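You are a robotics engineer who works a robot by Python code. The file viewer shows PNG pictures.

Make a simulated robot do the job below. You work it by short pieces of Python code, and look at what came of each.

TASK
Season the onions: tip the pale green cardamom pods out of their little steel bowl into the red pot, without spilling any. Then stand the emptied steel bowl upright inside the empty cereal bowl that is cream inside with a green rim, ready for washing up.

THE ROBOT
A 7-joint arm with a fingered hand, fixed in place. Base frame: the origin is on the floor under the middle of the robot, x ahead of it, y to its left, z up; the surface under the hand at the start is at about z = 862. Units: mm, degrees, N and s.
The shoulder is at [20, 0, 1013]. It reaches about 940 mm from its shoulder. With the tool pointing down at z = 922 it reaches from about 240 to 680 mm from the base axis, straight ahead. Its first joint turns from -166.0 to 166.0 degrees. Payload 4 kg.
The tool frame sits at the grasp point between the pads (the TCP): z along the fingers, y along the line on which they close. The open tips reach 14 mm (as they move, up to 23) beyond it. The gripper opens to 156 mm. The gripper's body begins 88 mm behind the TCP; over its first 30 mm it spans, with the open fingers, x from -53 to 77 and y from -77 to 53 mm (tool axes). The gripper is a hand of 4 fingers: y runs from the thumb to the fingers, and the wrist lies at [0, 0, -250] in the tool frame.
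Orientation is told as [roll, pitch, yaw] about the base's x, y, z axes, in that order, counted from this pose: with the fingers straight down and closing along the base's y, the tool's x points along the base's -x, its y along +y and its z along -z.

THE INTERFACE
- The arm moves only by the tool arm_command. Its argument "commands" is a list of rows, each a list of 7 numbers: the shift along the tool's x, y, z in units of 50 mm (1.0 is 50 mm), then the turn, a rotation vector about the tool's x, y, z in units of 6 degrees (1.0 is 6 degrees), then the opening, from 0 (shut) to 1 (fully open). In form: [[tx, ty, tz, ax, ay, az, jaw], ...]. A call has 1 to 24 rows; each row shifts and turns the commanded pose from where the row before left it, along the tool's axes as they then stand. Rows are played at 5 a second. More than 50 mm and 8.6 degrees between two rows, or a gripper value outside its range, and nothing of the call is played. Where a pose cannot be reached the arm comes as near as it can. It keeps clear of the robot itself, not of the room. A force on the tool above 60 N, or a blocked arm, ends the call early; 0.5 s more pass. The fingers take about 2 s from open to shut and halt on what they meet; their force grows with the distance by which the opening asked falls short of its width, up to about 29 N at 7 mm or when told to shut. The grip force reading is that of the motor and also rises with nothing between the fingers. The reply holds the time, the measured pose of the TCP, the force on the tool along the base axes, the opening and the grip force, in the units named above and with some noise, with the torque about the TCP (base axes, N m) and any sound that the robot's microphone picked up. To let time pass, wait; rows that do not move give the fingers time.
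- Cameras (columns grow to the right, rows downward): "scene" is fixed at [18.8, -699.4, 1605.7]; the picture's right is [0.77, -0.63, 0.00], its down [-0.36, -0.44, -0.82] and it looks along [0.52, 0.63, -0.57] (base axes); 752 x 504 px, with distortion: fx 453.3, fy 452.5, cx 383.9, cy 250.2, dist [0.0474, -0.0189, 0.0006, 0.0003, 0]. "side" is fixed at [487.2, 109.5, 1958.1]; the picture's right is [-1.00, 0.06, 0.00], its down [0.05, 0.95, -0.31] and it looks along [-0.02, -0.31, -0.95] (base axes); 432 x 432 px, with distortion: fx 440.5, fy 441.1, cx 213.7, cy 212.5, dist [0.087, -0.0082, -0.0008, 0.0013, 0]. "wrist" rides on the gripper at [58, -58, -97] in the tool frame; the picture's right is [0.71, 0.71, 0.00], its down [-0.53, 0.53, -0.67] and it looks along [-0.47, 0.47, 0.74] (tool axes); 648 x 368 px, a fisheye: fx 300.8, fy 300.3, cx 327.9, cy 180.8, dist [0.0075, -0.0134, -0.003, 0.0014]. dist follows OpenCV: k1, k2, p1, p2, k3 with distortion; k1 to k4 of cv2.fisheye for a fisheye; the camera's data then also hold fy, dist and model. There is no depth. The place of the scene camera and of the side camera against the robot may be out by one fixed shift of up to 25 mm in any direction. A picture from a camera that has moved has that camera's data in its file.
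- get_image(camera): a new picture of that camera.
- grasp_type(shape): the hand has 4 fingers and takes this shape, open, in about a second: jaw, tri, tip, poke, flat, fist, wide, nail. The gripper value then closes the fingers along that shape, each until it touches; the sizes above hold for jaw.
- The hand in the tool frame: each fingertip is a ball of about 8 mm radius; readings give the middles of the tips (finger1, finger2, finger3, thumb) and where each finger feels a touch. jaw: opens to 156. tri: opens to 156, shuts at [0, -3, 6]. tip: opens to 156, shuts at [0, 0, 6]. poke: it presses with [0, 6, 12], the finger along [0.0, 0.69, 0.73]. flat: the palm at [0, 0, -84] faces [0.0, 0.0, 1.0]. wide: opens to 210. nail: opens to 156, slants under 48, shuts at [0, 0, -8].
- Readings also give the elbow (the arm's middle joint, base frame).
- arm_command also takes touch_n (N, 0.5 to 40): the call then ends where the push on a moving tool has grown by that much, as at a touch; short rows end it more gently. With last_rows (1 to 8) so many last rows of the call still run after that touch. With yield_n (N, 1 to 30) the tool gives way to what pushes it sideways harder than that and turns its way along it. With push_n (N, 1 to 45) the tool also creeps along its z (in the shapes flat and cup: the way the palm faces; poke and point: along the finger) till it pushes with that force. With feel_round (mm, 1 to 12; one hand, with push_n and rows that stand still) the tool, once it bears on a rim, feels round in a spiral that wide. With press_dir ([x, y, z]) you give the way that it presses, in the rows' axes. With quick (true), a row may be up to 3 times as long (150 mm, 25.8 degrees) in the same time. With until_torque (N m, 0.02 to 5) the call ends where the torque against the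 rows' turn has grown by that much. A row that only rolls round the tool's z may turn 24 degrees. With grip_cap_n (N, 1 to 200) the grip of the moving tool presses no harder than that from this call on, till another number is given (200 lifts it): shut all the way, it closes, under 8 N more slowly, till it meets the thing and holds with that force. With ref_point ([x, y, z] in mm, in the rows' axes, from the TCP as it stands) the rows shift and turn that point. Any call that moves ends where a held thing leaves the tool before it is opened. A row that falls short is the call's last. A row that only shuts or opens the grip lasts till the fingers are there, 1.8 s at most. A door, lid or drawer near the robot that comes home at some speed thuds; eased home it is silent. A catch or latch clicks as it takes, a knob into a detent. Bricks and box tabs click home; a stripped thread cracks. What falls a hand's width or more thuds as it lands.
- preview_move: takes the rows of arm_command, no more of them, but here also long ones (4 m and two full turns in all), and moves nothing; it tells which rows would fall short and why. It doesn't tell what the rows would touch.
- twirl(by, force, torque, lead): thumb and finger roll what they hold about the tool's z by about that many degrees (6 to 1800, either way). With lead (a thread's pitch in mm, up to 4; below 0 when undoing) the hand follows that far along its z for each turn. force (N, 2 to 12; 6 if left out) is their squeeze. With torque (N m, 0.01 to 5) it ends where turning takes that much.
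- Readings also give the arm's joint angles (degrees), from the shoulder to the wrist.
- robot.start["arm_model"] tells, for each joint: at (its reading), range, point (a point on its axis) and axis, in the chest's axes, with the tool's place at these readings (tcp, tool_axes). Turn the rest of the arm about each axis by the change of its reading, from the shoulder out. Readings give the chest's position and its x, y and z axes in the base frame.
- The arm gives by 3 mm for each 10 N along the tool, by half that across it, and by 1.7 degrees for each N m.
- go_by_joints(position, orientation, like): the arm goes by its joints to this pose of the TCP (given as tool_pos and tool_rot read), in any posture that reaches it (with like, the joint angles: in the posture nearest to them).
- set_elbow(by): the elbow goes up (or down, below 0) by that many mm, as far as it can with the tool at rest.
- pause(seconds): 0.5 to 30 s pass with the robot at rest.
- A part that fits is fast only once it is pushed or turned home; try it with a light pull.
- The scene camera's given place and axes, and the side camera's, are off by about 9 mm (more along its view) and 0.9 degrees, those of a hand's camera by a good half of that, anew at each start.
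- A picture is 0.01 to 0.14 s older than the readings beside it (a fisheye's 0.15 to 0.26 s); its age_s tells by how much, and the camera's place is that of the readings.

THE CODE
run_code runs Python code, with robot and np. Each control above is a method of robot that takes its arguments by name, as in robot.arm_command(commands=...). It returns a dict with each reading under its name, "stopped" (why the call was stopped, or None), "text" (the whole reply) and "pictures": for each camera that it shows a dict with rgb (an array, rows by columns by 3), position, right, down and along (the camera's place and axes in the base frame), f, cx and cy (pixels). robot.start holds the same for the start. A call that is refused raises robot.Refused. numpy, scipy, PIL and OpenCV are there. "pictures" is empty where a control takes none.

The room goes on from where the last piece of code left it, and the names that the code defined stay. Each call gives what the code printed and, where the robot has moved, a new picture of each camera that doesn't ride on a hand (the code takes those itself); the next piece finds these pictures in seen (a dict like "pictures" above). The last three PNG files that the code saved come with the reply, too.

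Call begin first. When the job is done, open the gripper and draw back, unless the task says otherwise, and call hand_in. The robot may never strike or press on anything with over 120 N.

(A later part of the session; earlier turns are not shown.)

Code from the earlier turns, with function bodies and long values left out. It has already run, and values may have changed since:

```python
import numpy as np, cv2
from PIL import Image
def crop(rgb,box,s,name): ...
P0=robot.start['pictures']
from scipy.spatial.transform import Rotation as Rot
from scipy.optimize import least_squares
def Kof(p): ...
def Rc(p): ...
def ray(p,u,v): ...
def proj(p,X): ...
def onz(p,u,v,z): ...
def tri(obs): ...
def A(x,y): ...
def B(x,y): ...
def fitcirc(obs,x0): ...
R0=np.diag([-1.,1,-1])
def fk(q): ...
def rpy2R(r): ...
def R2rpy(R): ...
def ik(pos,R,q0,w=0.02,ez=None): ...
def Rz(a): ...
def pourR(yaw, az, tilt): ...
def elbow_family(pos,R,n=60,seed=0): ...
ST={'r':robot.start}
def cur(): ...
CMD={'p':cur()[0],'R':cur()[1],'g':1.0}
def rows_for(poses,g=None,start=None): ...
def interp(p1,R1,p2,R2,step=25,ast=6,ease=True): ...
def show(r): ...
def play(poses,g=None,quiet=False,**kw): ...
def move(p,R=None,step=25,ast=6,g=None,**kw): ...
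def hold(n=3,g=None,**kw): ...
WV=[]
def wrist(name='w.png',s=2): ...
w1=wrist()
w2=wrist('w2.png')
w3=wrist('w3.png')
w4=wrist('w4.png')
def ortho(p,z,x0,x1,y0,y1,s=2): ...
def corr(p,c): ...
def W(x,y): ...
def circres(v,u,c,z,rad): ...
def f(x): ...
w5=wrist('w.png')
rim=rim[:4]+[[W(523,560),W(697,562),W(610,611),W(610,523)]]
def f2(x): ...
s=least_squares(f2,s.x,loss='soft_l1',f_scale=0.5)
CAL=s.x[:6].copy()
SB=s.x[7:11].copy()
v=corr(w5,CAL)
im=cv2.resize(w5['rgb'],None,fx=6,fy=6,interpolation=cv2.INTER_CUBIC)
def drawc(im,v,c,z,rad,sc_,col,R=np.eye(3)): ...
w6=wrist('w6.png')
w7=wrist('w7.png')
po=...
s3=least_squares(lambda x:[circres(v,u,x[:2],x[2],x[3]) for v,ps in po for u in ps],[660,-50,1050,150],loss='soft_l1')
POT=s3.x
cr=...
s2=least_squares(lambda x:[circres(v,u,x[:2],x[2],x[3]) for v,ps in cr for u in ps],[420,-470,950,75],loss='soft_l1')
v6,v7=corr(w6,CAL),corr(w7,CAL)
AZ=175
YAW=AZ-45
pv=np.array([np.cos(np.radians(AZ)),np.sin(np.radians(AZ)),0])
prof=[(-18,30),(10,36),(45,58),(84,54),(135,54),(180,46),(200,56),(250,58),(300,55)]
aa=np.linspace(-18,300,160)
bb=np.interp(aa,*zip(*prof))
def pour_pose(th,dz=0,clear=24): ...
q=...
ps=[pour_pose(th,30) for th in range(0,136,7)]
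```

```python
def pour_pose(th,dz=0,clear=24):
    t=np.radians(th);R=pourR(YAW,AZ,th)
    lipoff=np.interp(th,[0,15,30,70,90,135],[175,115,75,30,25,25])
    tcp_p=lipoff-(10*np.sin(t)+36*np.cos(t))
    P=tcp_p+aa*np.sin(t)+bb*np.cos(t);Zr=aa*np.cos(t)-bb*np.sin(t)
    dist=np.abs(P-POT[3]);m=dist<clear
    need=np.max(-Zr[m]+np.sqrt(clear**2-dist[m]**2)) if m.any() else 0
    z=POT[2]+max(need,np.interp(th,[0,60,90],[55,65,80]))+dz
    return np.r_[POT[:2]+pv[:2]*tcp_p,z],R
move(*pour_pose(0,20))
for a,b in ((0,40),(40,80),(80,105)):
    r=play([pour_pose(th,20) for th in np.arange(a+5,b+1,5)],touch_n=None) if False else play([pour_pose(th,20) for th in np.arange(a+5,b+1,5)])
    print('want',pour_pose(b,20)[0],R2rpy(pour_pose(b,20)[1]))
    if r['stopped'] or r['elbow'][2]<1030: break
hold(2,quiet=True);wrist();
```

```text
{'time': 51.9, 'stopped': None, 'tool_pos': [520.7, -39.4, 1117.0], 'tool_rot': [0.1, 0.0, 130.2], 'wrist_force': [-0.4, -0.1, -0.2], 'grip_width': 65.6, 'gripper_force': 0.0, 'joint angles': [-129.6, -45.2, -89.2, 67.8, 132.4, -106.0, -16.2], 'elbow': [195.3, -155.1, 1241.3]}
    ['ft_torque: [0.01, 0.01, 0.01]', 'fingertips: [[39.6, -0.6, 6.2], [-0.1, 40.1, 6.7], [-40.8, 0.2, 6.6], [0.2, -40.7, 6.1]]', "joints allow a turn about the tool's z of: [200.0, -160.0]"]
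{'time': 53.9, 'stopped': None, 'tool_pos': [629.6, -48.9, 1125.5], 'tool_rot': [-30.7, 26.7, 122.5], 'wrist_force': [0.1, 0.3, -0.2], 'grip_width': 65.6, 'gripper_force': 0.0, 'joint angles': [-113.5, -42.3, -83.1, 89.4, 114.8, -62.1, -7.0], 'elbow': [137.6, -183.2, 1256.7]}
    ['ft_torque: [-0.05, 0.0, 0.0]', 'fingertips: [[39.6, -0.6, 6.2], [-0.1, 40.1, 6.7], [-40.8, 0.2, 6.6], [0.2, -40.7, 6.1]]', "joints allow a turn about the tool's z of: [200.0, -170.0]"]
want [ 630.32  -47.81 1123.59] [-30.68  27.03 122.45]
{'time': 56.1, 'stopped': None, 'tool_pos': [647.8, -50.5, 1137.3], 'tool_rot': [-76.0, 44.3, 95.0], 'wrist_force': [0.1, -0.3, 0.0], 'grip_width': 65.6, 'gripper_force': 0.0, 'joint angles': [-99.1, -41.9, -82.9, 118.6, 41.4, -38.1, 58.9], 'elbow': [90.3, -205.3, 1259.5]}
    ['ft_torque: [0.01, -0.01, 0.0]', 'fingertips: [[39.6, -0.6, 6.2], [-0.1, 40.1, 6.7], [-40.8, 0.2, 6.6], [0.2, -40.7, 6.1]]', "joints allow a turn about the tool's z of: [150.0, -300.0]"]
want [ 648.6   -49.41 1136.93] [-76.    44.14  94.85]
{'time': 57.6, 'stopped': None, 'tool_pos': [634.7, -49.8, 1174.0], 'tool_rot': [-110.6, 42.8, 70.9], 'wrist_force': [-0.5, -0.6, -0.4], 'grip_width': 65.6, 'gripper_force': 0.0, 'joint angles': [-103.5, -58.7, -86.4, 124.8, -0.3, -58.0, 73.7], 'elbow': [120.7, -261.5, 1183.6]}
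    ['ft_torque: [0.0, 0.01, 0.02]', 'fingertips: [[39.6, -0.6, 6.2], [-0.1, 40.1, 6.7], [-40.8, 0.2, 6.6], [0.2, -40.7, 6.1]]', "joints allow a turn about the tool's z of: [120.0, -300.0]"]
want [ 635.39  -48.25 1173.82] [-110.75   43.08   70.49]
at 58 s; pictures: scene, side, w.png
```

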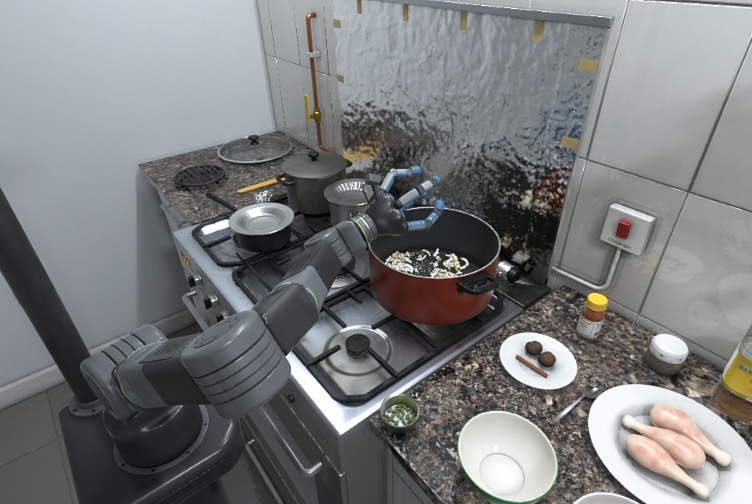

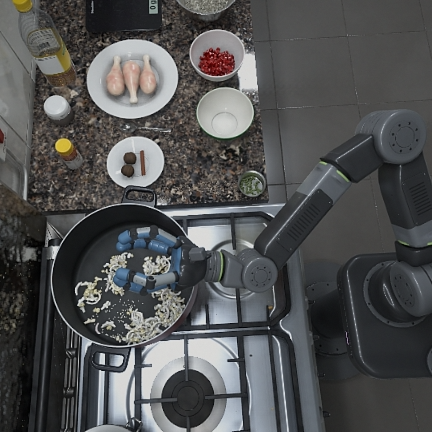

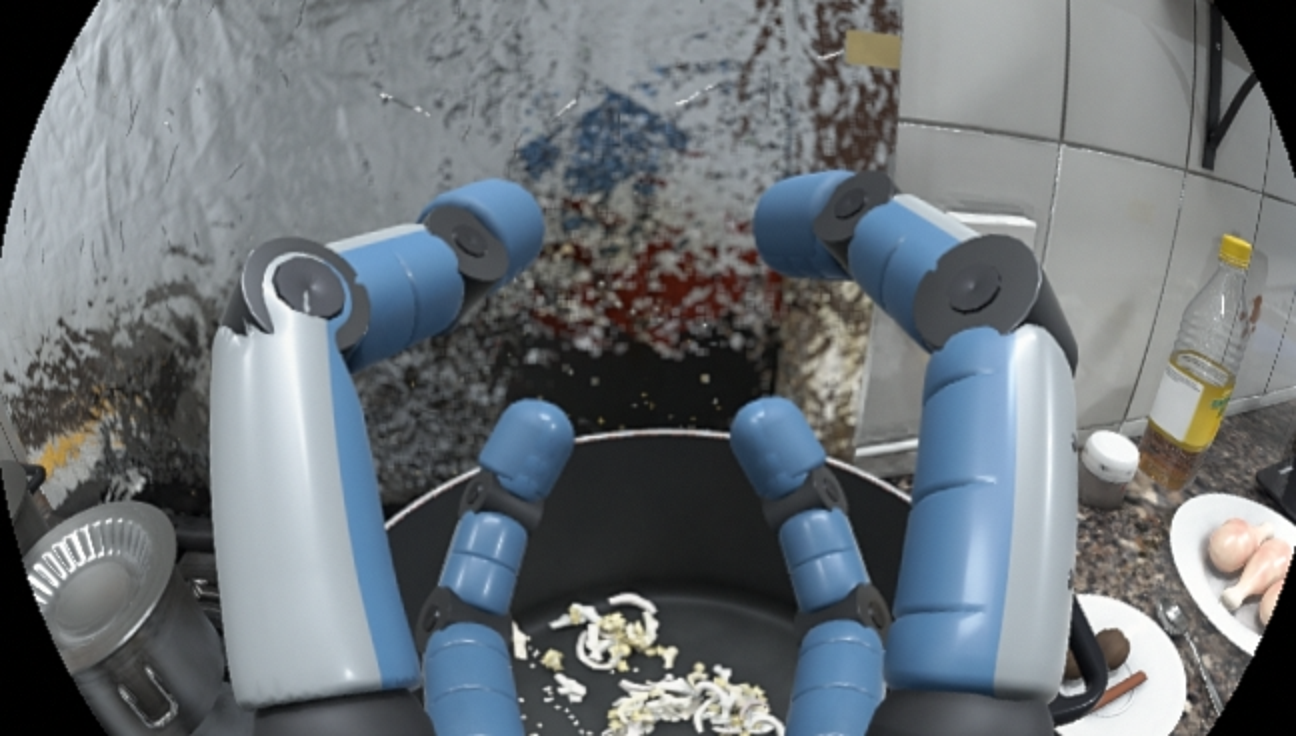

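```python
r=play([pour_pose(th,10) for th in np.arange(108,131,2.75)]);print(pour_pose(130,10)[0])
hold(2,quiet=True)
p=robot.get_image(camera='scene')['pictures']['scene'];crop(p['rgb'],(270,120,520,330),5,'a.png')
```

```text
{'time': 60.3, 'stopped': None, 'tool_pos': [619.0, -47.4, 1249.0], 'tool_rot': [-139.7, 32.8, 52.7], 'wrist_force': [-0.7, -0.5, 0.7], 'grip_width': 65.6, 'gripper_force': 0.0, 'joint angles': [-109.3, -65.8, -89.9, 119.1, -29.1, -69.8, 80.9], 'elbow': [151.8, -265.5, 1149.8]}
    ['ft_torque: [0.0, 0.01, 0.01]', 'fingertips: [[39.6, -0.6, 6.2], [-0.1, 40.1, 6.7], [-40.8, 0.2, 6.6], [0.2, -40.7, 6.1]]', "joints allow a turn about the tool's z of: [100.0, -290.0]"]
[ 619.63  -46.88 1248.28]
at 61 s; pictures: scene, side, a.png
```

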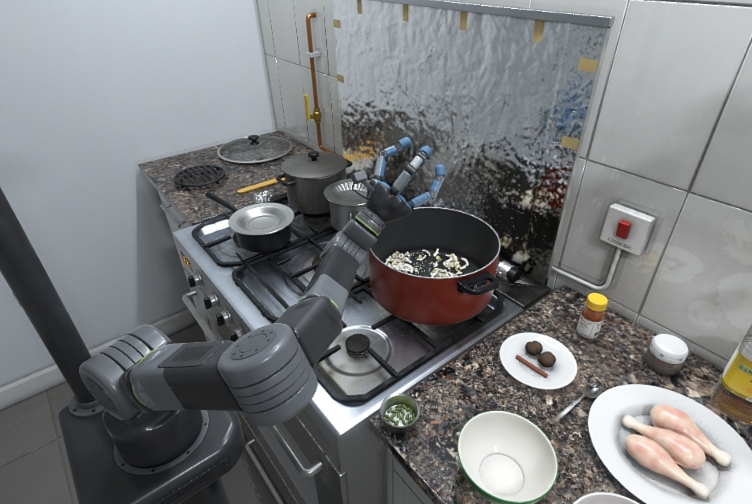

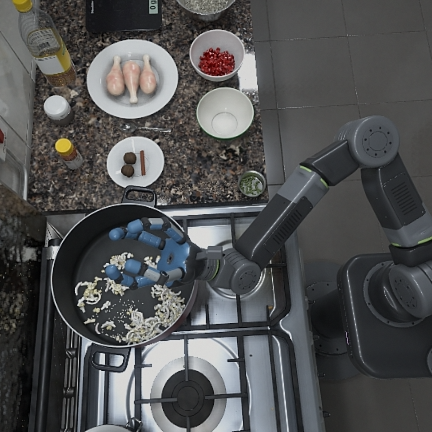

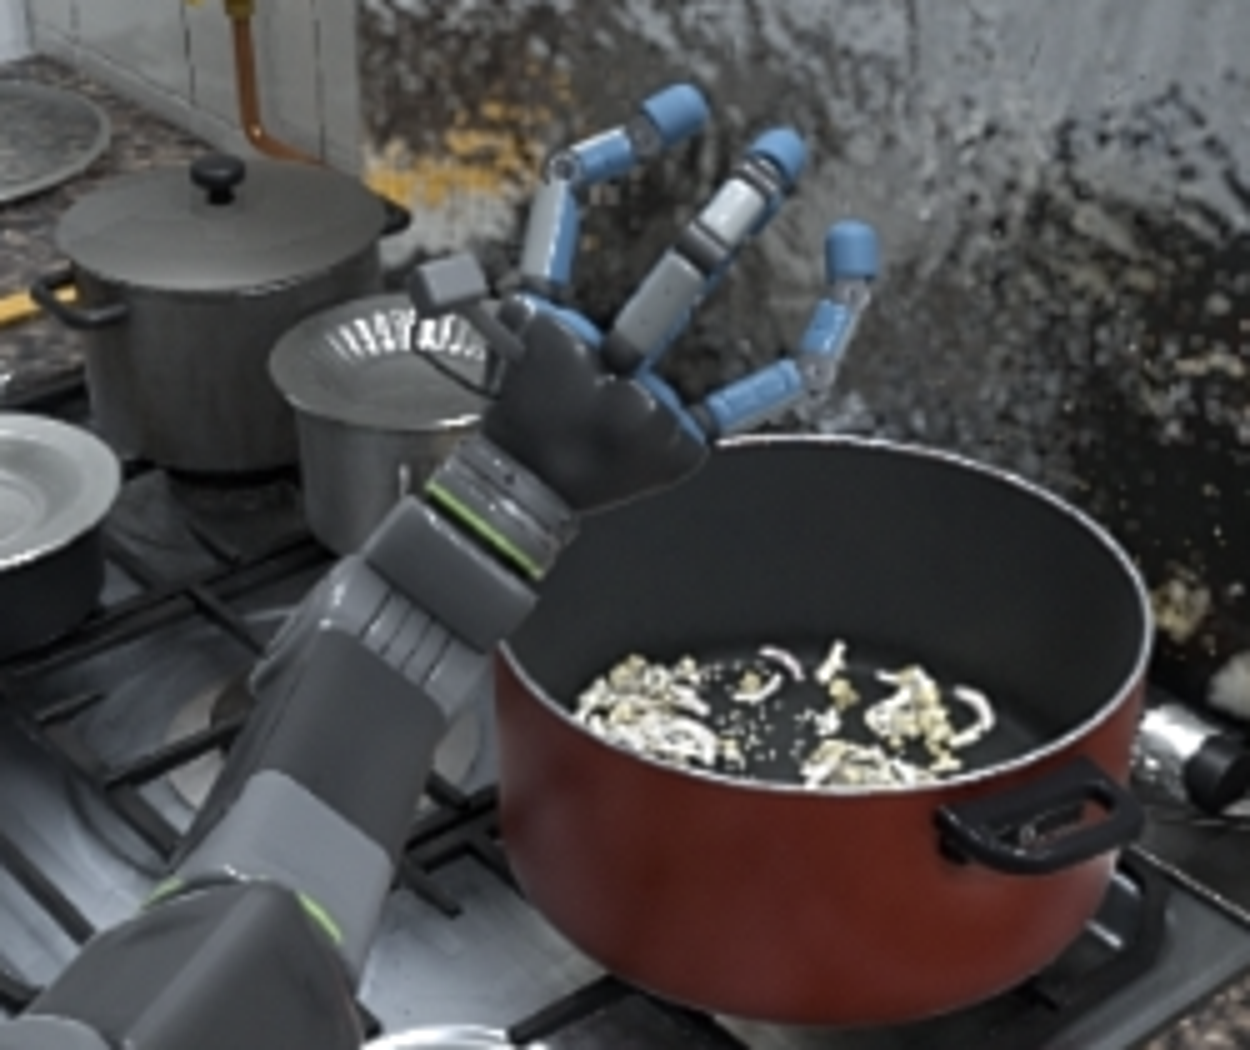

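```python
play([pour_pose(th,20) for th in np.arange(125,-1,-5)])
def settle(p,R=None,n=2):
    R=CMD['R'] if R is None else R
    for i in range(n):
        hold(2,quiet=True);pm,Rm=cur()
        dp=np.array(p)-pm;dR=R@Rm.T
        if np.linalg.norm(dp)<0.6 and np.degrees(Rot.from_matrix(dR).magnitude())<0.3: break
        play([(CMD['p']+dp,dR@CMD['R'])],quiet=True)
    r=hold(2);CMD['p'],CMD['R']=cur();return r
RG=Rz(YAW)@R0
move([SB[0],SB[1],1090],RG,g=0.61,quiet=True)
move([SB[0],SB[1],945],RG,quiet=True)
settle([SB[0],SB[1],945],RG)
w8=wrist()
v=corr(w8,CAL);im=cv2.resize(w8['rgb'],None,fx=2,fy=2,interpolation=cv2.INTER_CUBIC)
drawc(im,v,SB,SB[2],SB[3],2,(255,0,0));Image.fromarray(im).save('w.png')
```

```text
{'time': 66.8, 'stopped': None, 'tool_pos': [519.5, -40.1, 1117.9], 'tool_rot': [-0.2, -0.1, 130.0], 'wrist_force': [-0.8, -0.2, 0.4], 'grip_width': 65.6, 'gripper_force': 0.0, 'joint angles': [-129.3, -42.3, -92.9, 68.1, 136.3, -104.0, -17.8], 'elbow': [187.6, -148.2, 1251.1]}
    ['ft_torque: [0.04, -0.05, 0.01]', 'fingertips: [[39.6, -0.6, 6.2], [-0.1, 40.1, 6.7], [-40.8, 0.2, 6.6], [0.2, -40.7, 6.1]]', "joints allow a turn about the tool's z of: [200.0, -160.0]"]
{'time': 75.2, 'stopped': None, 'tool_pos': [360.3, -286.4, 943.5], 'tool_rot': [-0.2, -0.1, 130.1], 'wrist_force': [0.6, 0.1, -0.4], 'grip_width': 94.9, 'gripper_force': 0.1, 'joint angles': [-76.5, -55.4, -84.9, 105.1, 124.9, -85.6, -38.3], 'elbow': [-6.8, -266.6, 1201.6]}
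    ['mean force: [-0.09, 0.51, -0.29]', 'ft_torque: [0.0, 0.01, 0.01]', 'fingertips: [[55.3, 0.1, 5.9], [0.1, 55.1, 5.7], [-55.0, 0.6, 6.0], [0.4, -55.6, 6.2]]', "joints allow a turn about the tool's z of: [240.0, -140.0]"]
at 75 s; pictures: scene, side, w.png
```

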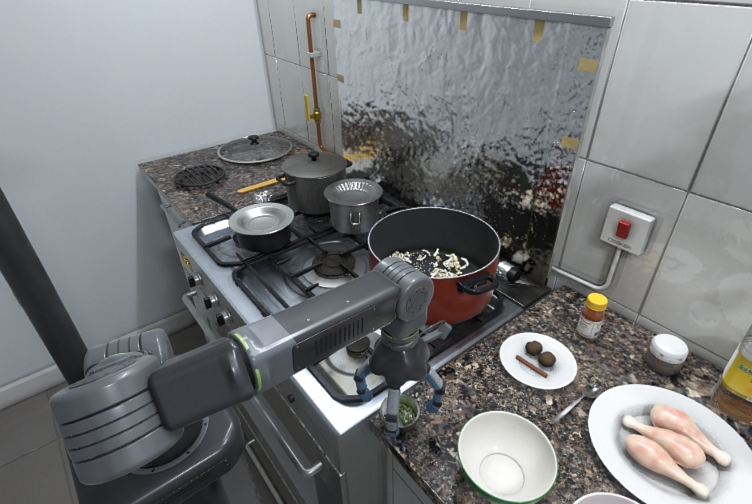

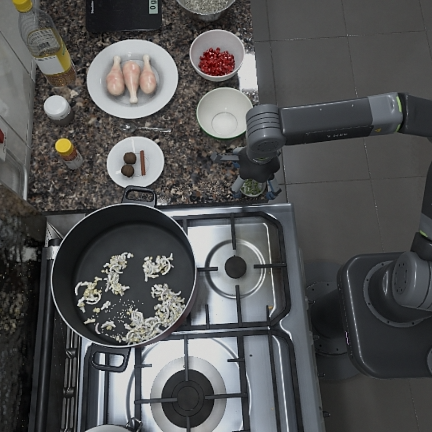

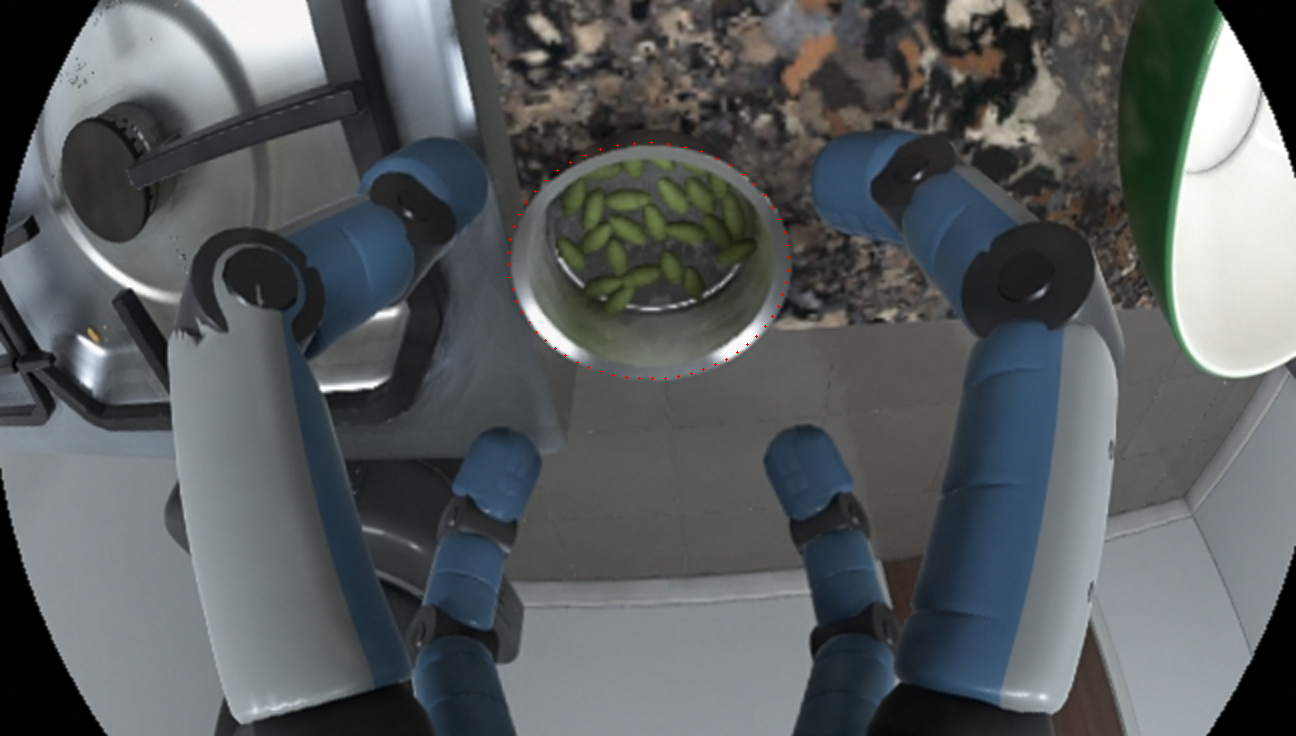

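```python
r=move([SB[0],SB[1],906.5],step=5,touch_n=3)
if not r['stopped']:
    settle([SB[0],SB[1],906],RG,n=1)
    wrist('w2.png')
    r=play([(CMD['p'],CMD['R'],g) for g in (0.58,0.55,0.52,0.5,0.48,0.46,0.44,0.42,0.40,0.38,0.36,0.33,0.3,0.3,0.3)],grip_cap_n=10)
    r=hold(4)
    wg=wrist()
```

```text
{'time': 77.8, 'stopped': None, 'tool_pos': [360.8, -285.2, 906.9], 'tool_rot': [-0.1, -0.1, 130.1], 'wrist_force': [-0.2, -0.1, -0.2], 'grip_width': 94.9, 'gripper_force': 0.1, 'joint angles': [-77.3, -57.3, -88.5, 107.7, 122.0, -81.7, -36.9], 'elbow': [-3.8, -272.1, 1190.8]}
    ['ft_torque: [-0.03, 0.0, 0.0]', 'fingertips: [[55.3, 0.1, 5.9], [0.1, 55.1, 5.7], [-55.0, 0.6, 6.0], [0.4, -55.6, 6.2]]', "joints allow a turn about the tool's z of: [240.0, -140.0]"]
{'time': 79.2, 'stopped': None, 'tool_pos': [362.6, -287.6, 906.0], 'tool_rot': [-0.2, -0.1, 130.1], 'wrist_force': [0.4, 0.2, -0.3], 'grip_width': 94.9, 'gripper_force': 0.1, 'joint angles': [-77.4, -57.4, -88.6, 107.6, 121.9, -81.7, -37.0], 'elbow': [-3.0, -274.2, 1191.9]}
    ['mean force: [-0.05, -0.03, 0.12]', 'ft_torque: [-0.02, 0.01, 0.0]', 'fingertips: [[55.3, 0.1, 5.9], [0.1, 55.1, 5.7], [-55.0, 0.6, 6.0], [0.4, -55.6, 6.2]]', "joints allow a turn about the tool's z of: [240.0, -140.0]"]
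{'time': 82.8, 'stopped': None, 'tool_pos': [362.5, -287.6, 905.9], 'tool_rot': [-0.2, -0.1, 130.1], 'wrist_force': [-0.6, 0.4, 0.4], 'grip_width': 62.5, 'gripper_force': 9.4, 'joint angles': [-77.4, -57.4, -88.6, 107.6, 121.9, -81.7, -37.0], 'elbow': [-3.0, -274.2, 1191.9]}
    ['mean force: [0.07, 0.06, -0.05]', 'ft_torque: [-0.01, 0.0, 0.01]', 'fingertips: [[36.9, 0.0, 5.8], [0.5, 37.4, 6.0], [-37.4, 0.3, 4.8], [0.3, -37.7, 5.6]]', 'touch: [[31.3, 0.3, 5.3], [1.3, 32.2, 4.2], [-31.7, 0.3, 5.1], [-1.1, -33.1, 3.8]]', "joints allow a turn about the tool's z of: [240.0, -140.0]"]
{'time': 83.9, 'stopped': None, 'tool_pos': [362.5, -287.6, 905.9], 'tool_rot': [-0.2, -0.1, 130.1], 'wrist_force': [0.0, 0.5, 0.6], 'grip_width': 62.5, 'gripper_force': 10.0, 'joint angles': [-77.4, -57.4, -88.6, 107.6, 121.9, -81.7, -37.0], 'elbow': [-3.0, -274.2, 1191.9]}
    ['mean force: [0.09, 0.11, -0.05]', 'ft_torque: [-0.02, 0.01, -0.01]', 'fingertips: [[36.9, 0.0, 5.8], [0.5, 37.4, 6.0], [-37.4, 0.3, 4.8], [0.3, -37.7, 5.6]]', 'touch: [[31.1, 0.0, 4.0], [0.9, 32.2, 5.2], [-32.5, -0.8, 4.4], [-1.8, -32.9, 3.7]]', "joints allow a turn about the tool's z of: [240.0, -140.0]"]
at 84 s; pictures: scene, side, w2.png, w.png
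```

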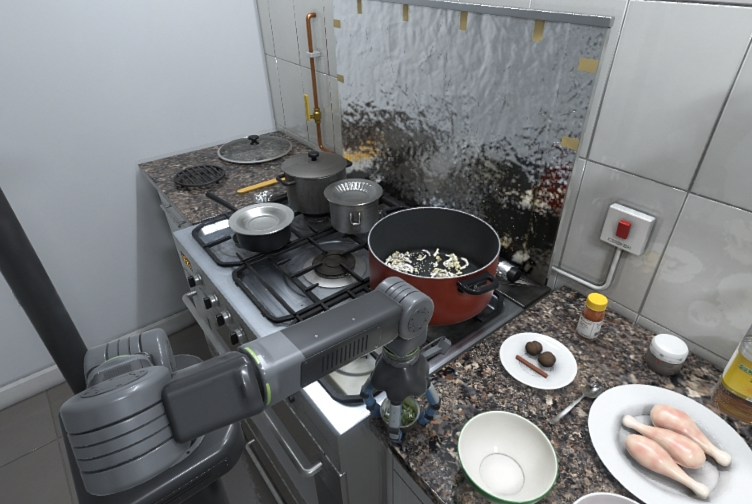

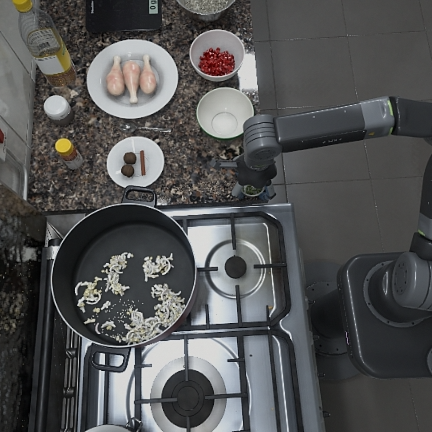

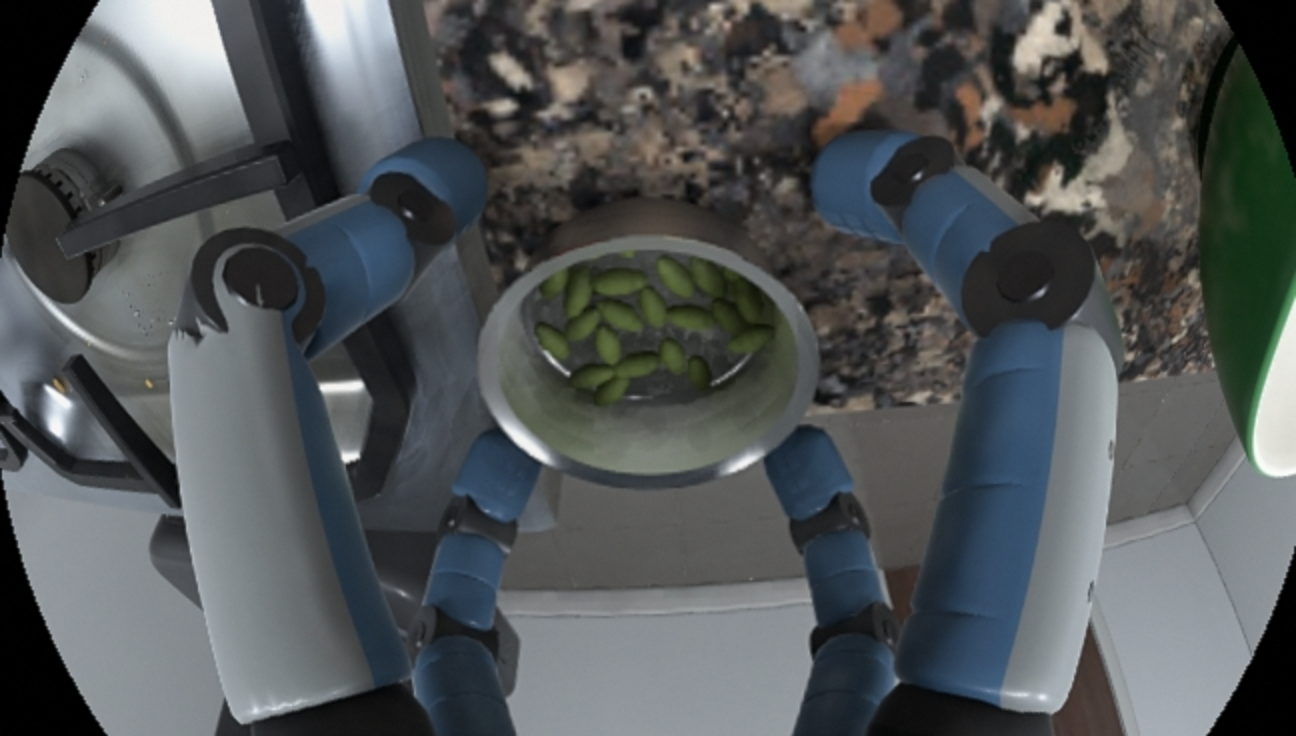

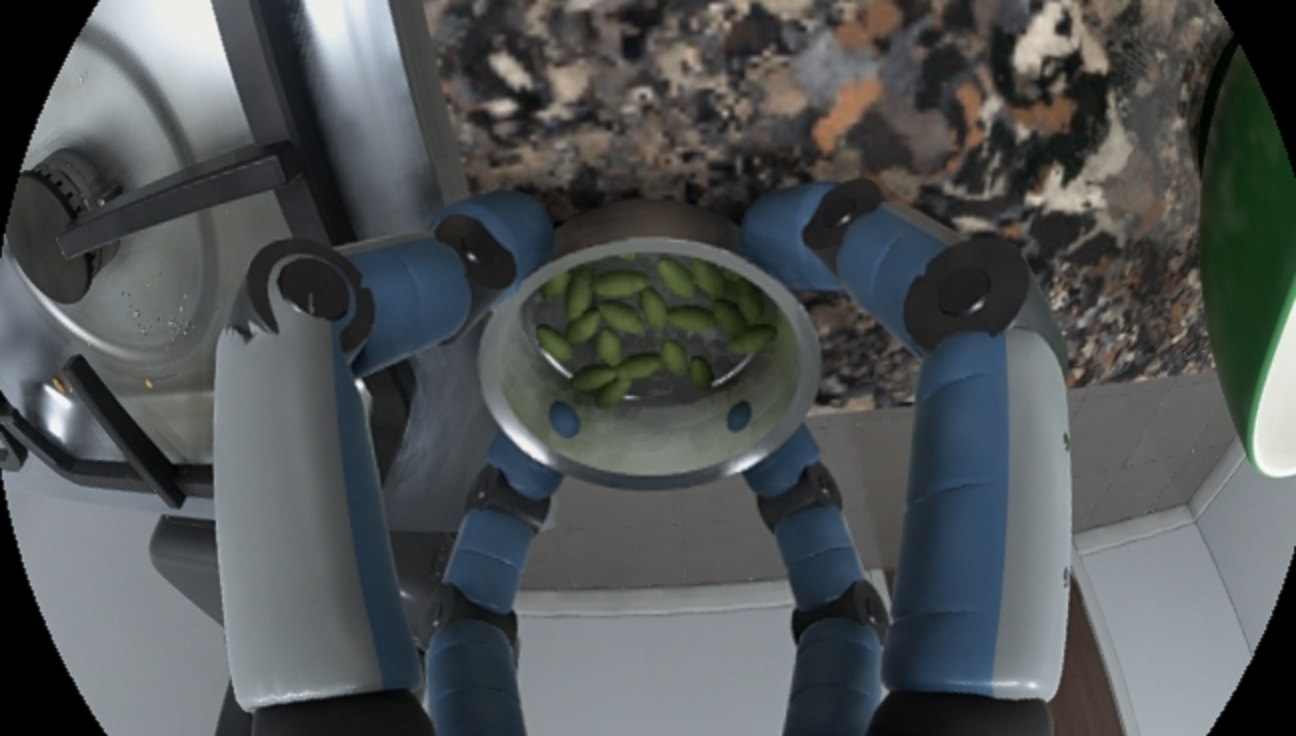

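```python
ZG=cur()[0][2]
move(CMD['p']+[0,0,30],step=6,quiet=True)
r=hold(5)
wrist('w2.png')
if 'touch' in r['text']:
    move([SB[0]+10,SB[1]+10,1105],step=18,quiet=True);hold(3);wrist()
```

```text
{'time': 86.9, 'stopped': None, 'tool_pos': [361.2, -288.3, 935.3], 'tool_rot': [-0.2, -0.1, 130.1], 'wrist_force': [0.2, 0.1, -1.4], 'grip_width': 62.5, 'gripper_force': 9.5, 'joint angles': [-77.0, -55.8, -85.9, 105.2, 124.2, -84.8, -38.2], 'elbow': [-4.1, -271.2, 1200.3]}
    ['mean force: [0.09, 0.0, -0.44]', 'ft_torque: [-0.02, 0.03, 0.04]', 'fingertips: [[37.3, 0.0, 4.5], [0.2, 36.6, 5.0], [-37.4, 0.3, 4.8], [0.3, -37.7, 5.6]]', 'touch: [[30.5, 0.1, 4.7], [0.8, 30.3, 5.6], [-31.7, -0.2, 5.5], [-1.4, -33.2, 3.9]]', "joints allow a turn about the tool's z of: [240.0, -140.0]"]
{'time': 90.7, 'stopped': None, 'tool_pos': [372.8, -276.1, 1105.4], 'tool_rot': [0.2, 0.0, 130.0], 'wrist_force': [-0.3, 0.2, -0.7], 'grip_width': 62.5, 'gripper_force': 10.3, 'joint angles': [-82.3, -46.1, -76.8, 84.2, 133.6, -103.7, -42.8], 'elbow': [22.1, -231.3, 1247.4]}
    ['mean force: [0.07, -0.23, -0.37]', 'ft_torque: [0.01, -0.01, 0.02]', 'fingertips: [[37.3, 0.0, 4.5], [0.2, 36.6, 5.0], [-37.4, 0.3, 4.8], [0.3, -37.7, 5.6]]', 'touch: [[30.5, 0.7, 4.9], [1.0, 31.3, 4.4], [-32.6, -1.3, 5.7], [-1.4, -32.7, 2.9]]', "joints allow a turn about the tool's z of: [230.0, -130.0]"]
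at 91 s; pictures: scene, side, w2.png, w.png
```

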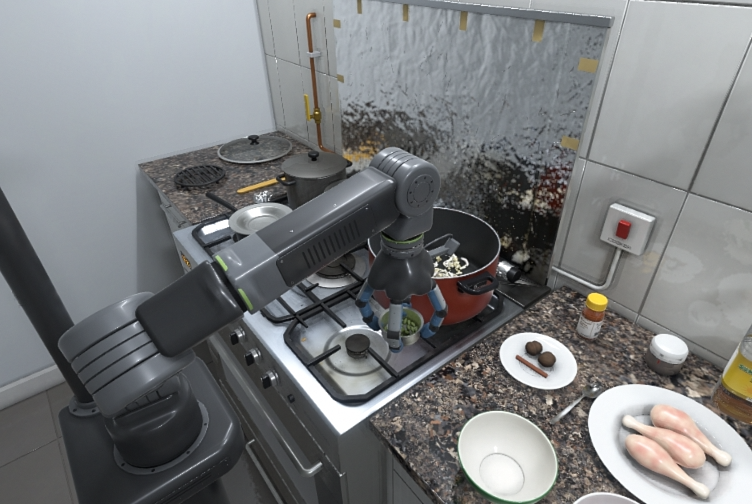

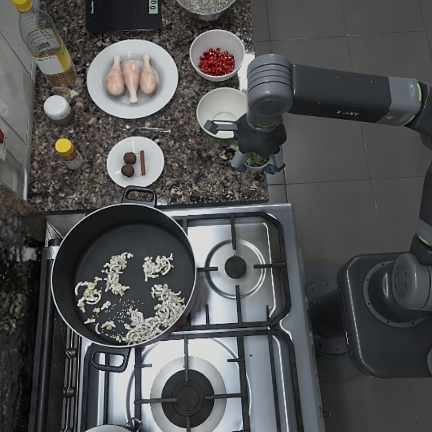

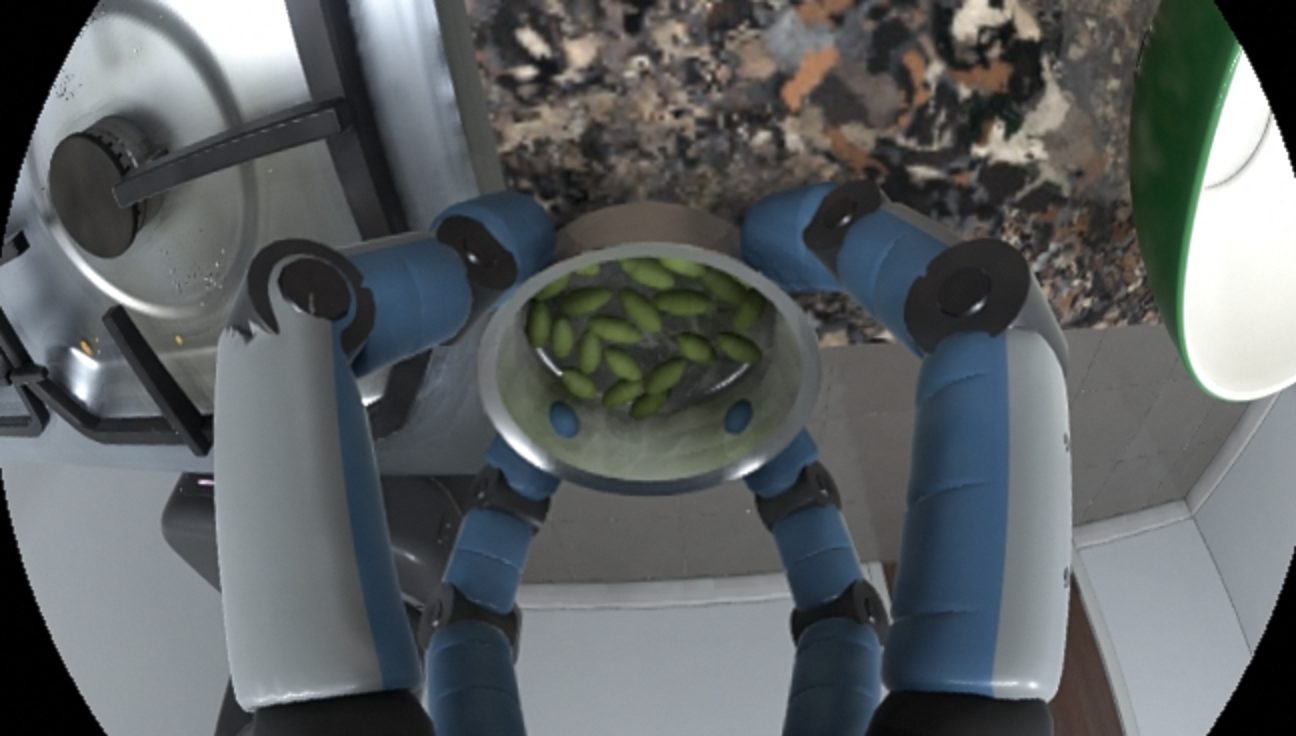

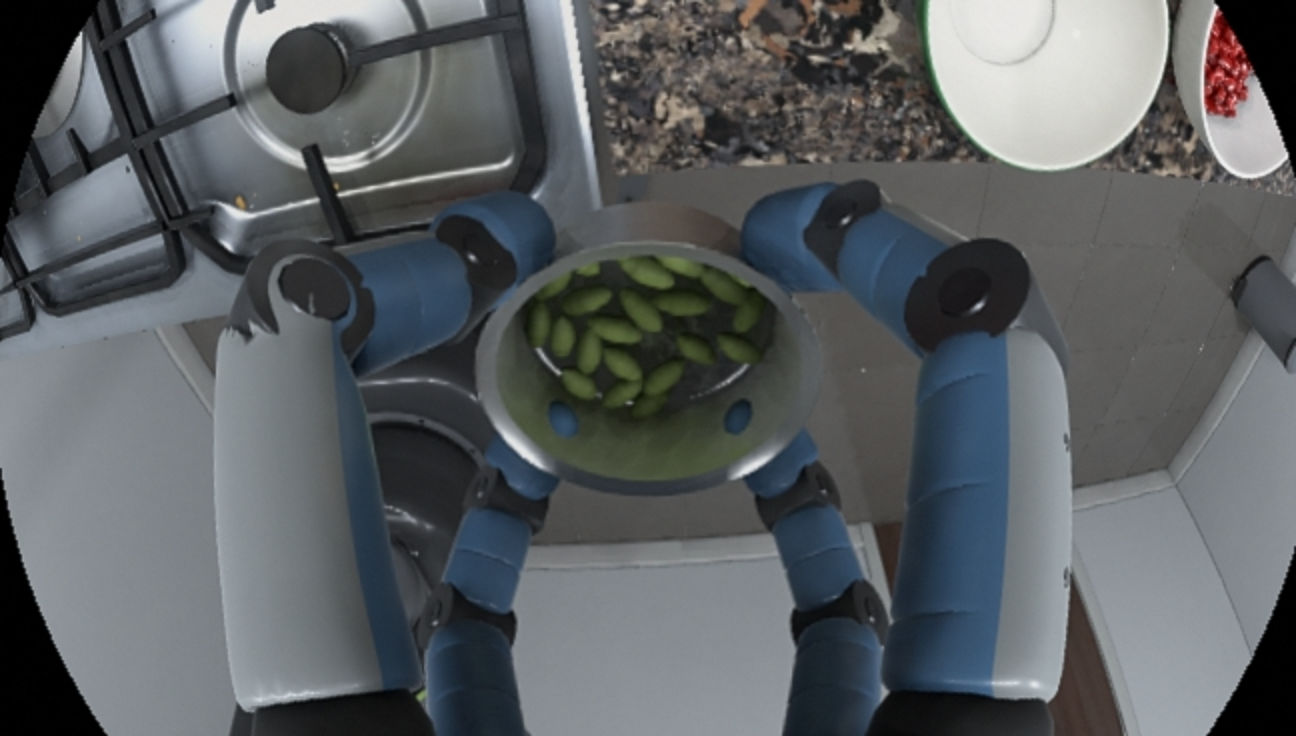

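```python
prof=[(-20,30),(10,36),(45,58),(84,50),(110,48),(135,40),(175,38),(190,48),(250,52),(300,52)]
aa=np.linspace(-20,300,160);bb=np.interp(aa,*zip(*prof))
def pour_pose(th,dz=0,clear=22):
    t=np.radians(th);R=pourR(YAW,AZ,th)
    lipoff=np.interp(th,[0,15,30,70,90,135],[175,110,65,25,20,20])
    tcp_p=lipoff-(10*np.sin(t)+36*np.cos(t))
    P=tcp_p+aa*np.sin(t)+bb*np.cos(t);Zr=aa*np.cos(t)-bb*np.sin(t)
    dist=np.abs(P-POT[3]);m=dist<clear
    need=np.max(-Zr[m]+np.sqrt(clear**2-dist[m]**2)) if m.any() else 0
    z=POT[2]+max(need,np.interp(th,[0,60,90],[58,60,66]))+dz
    return np.r_[POT[:2]+pv[:2]*tcp_p,z],R
print([(th,pour_pose(th)[0].round().tolist()) for th in range(60,136,10)])
move(*pour_pose(0),step=15,quiet=True)
play([pour_pose(th) for th in np.arange(1.5,30.1,1.5)]);wrist('w2.png')
play([pour_pose(th) for th in np.arange(32,60.1,2)],quiet=True);hold(3);wrist();
```

```text
[(60, [652.0, -50.0, 1102.0]), (70, [657.0, -50.0, 1104.0]), (80, [654.0, -50.0, 1106.0]), (90, [650.0, -50.0, 1108.0]), (100, [644.0, -49.0, 1128.0]), (110, [637.0, -48.0, 1153.0]), (120, [631.0, -48.0, 1187.0]), (130, [625.0, -47.0, 1231.0])]
{'time': 100.0, 'stopped': None, 'tool_pos': [631.2, -46.2, 1100.0], 'tool_rot': [-21.9, 20.7, 126.1], 'wrist_force': [0.6, -0.7, -0.8], 'grip_width': 62.6, 'gripper_force': 10.0, 'joint angles': [-122.8, -42.4, -91.8, 80.5, 121.9, -70.2, -13.1], 'elbow': [168.9, -164.1, 1254.1]}
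    ['ft_torque: [-0.01, 0.01, -0.02]', 'fingertips: [[37.3, 0.0, 4.5], [0.2, 36.6, 5.0], [-37.4, 0.3, 4.8], [0.3, -37.7, 5.6]]', 'touch: [[31.8, 0.5, 5.3], [0.9, 30.7, 5.1], [-30.2, -1.4, 4.8], [-0.4, -32.8, 4.1]]', "joints allow a turn about the tool's z of: [200.0, -160.0]"]
{'time': 104.3, 'stopped': None, 'tool_pos': [650.5, -48.3, 1100.7], 'tool_rot': [-50.3, 38.0, 112.0], 'wrist_force': [-0.2, 0.2, 0.0], 'grip_width': 62.2, 'gripper_force': 10.1, 'joint angles': [-104.2, -29.2, -91.5, 107.8, 94.0, -28.4, 21.0], 'elbow': [95.8, -145.4, 1297.9]}
    ['mean force: [0.03, -0.16, -0.3]', 'ft_torque: [-0.01, 0.03, 0.02]', 'fingertips: [[37.3, 0.0, 4.5], [0.2, 36.6, 5.0], [-37.4, 0.3, 4.8], [0.3, -37.7, 5.6]]', 'touch: [[32.3, 0.0, 4.9], [1.4, 31.3, 4.7], [-30.9, -0.6, 4.5], [-0.8, -33.2, 4.7]]', "joints allow a turn about the tool's z of: [190.0, -190.0]"]
at 104 s; pictures: scene, side, w2.png, w.png
```

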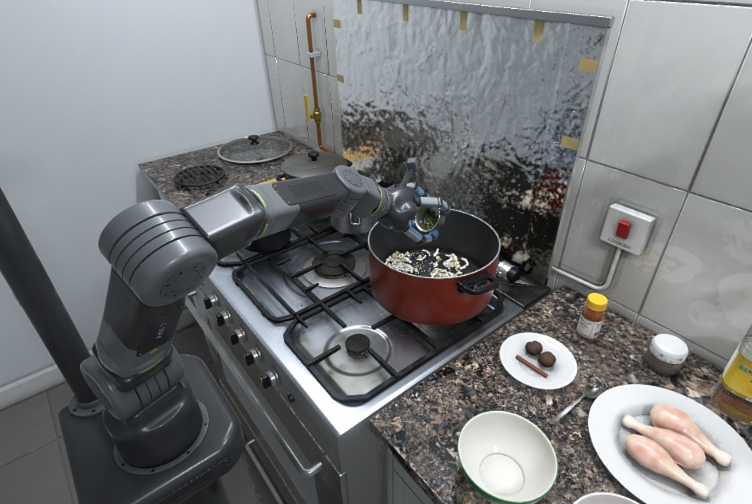

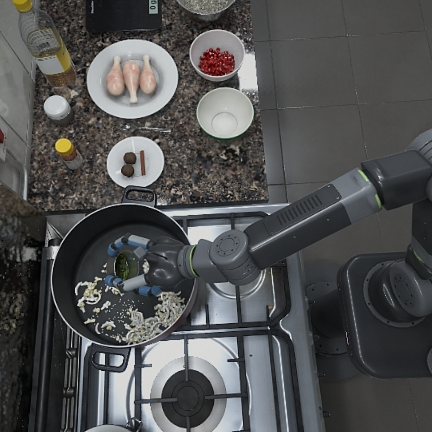

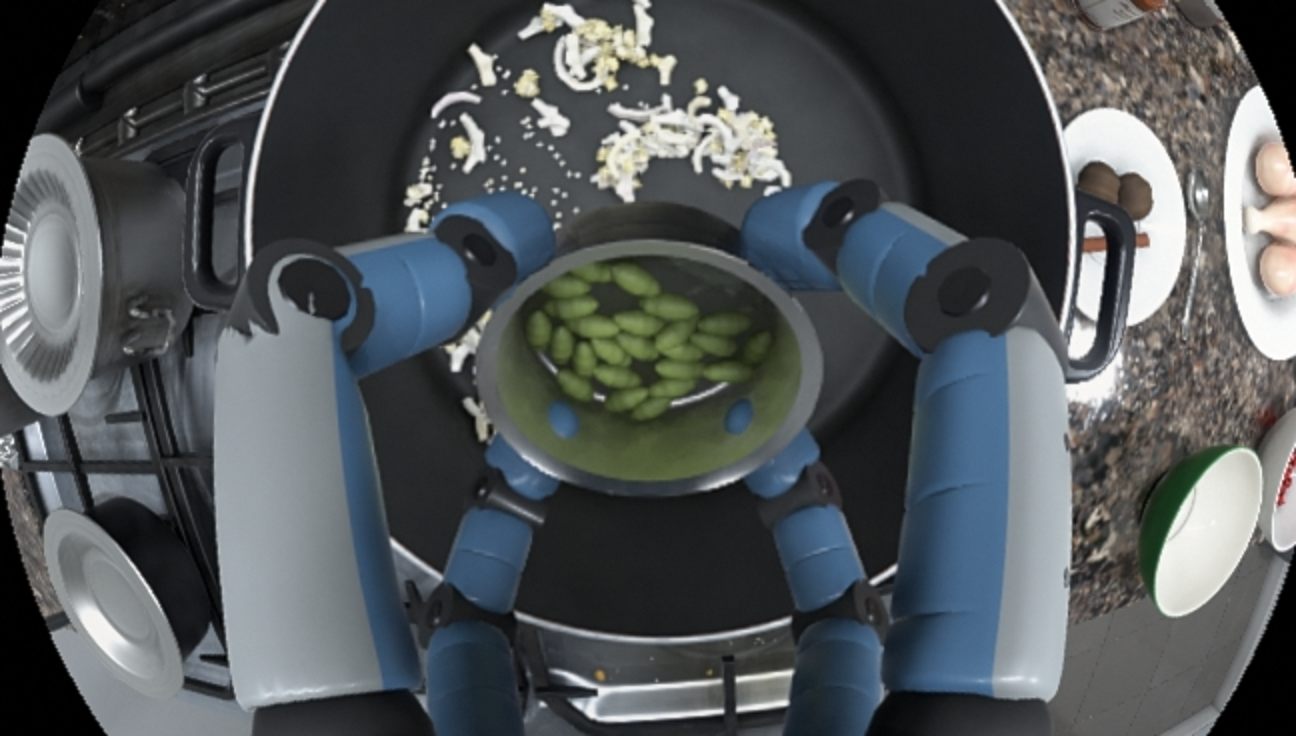

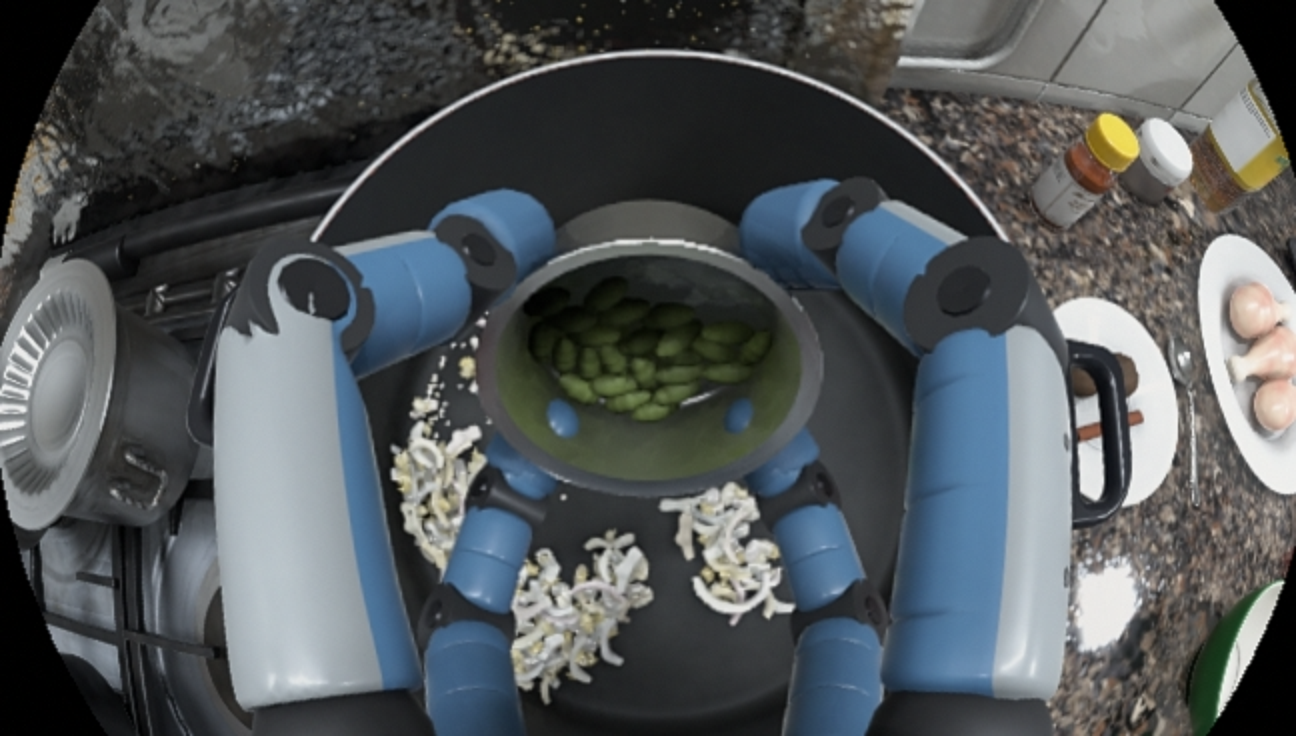

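```python
r=robot.set_elbow(by=-120);ST['r']=r;show(r)
wrist('w2.png')
print(cur()[0]-CMD['p'])
play([pour_pose(th) for th in np.arange(61.25,85.1,1.25)],quiet=True);hold(3);wrist();
```

```text
{'time': 106.0, 'stopped': None, 'tool_pos': [650.5, -48.6, 1100.7], 'tool_rot': [-50.2, 37.9, 112.0], 'wrist_force': [0.3, 0.6, 0.1], 'grip_width': 62.2, 'gripper_force': 9.7, 'joint angles': [-109.4, -60.2, -75.0, 107.8, 73.3, -56.4, 16.3], 'elbow': [144.0, -251.2, 1188.1]}
    ['ft_torque: [-0.01, 0.01, -0.01]', 'fingertips: [[37.3, 0.0, 4.5], [0.2, 36.6, 5.0], [-37.4, 0.3, 4.8], [0.3, -37.7, 5.6]]', 'touch: [[30.1, 0.6, 5.2], [0.7, 31.2, 4.3], [-31.6, -0.5, 5.3], [-0.5, -33.1, 4.0]]']
[-1.15  1.08 -1.23]
{'time': 111.3, 'stopped': None, 'tool_pos': [652.3, -48.6, 1104.2], 'tool_rot': [-82.3, 45.0, 90.4], 'wrist_force': [-0.4, 0.1, 0.4], 'grip_width': 61.8, 'gripper_force': 10.1, 'joint angles': [-105.9, -67.5, -81.1, 122.0, 26.9, -53.4, 46.6], 'elbow': [138.9, -275.9, 1144.6]}
    ['mean force: [-0.01, 0.09, -0.75]', 'ft_torque: [-0.01, 0.0, 0.0]', 'fingertips: [[37.6, 0.2, 6.4], [0.2, 36.6, 5.0], [-37.4, 0.3, 4.8], [0.3, -37.7, 5.6]]', 'touch: [[31.3, 0.7, 5.2], [0.4, 31.1, 5.4], [-30.9, -0.2, 5.1], [-0.8, -32.8, 3.5]]', "joints allow a turn about the tool's z of: [140.0, -300.0]"]
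at 111 s; pictures: scene, side, w2.png, w.png
```

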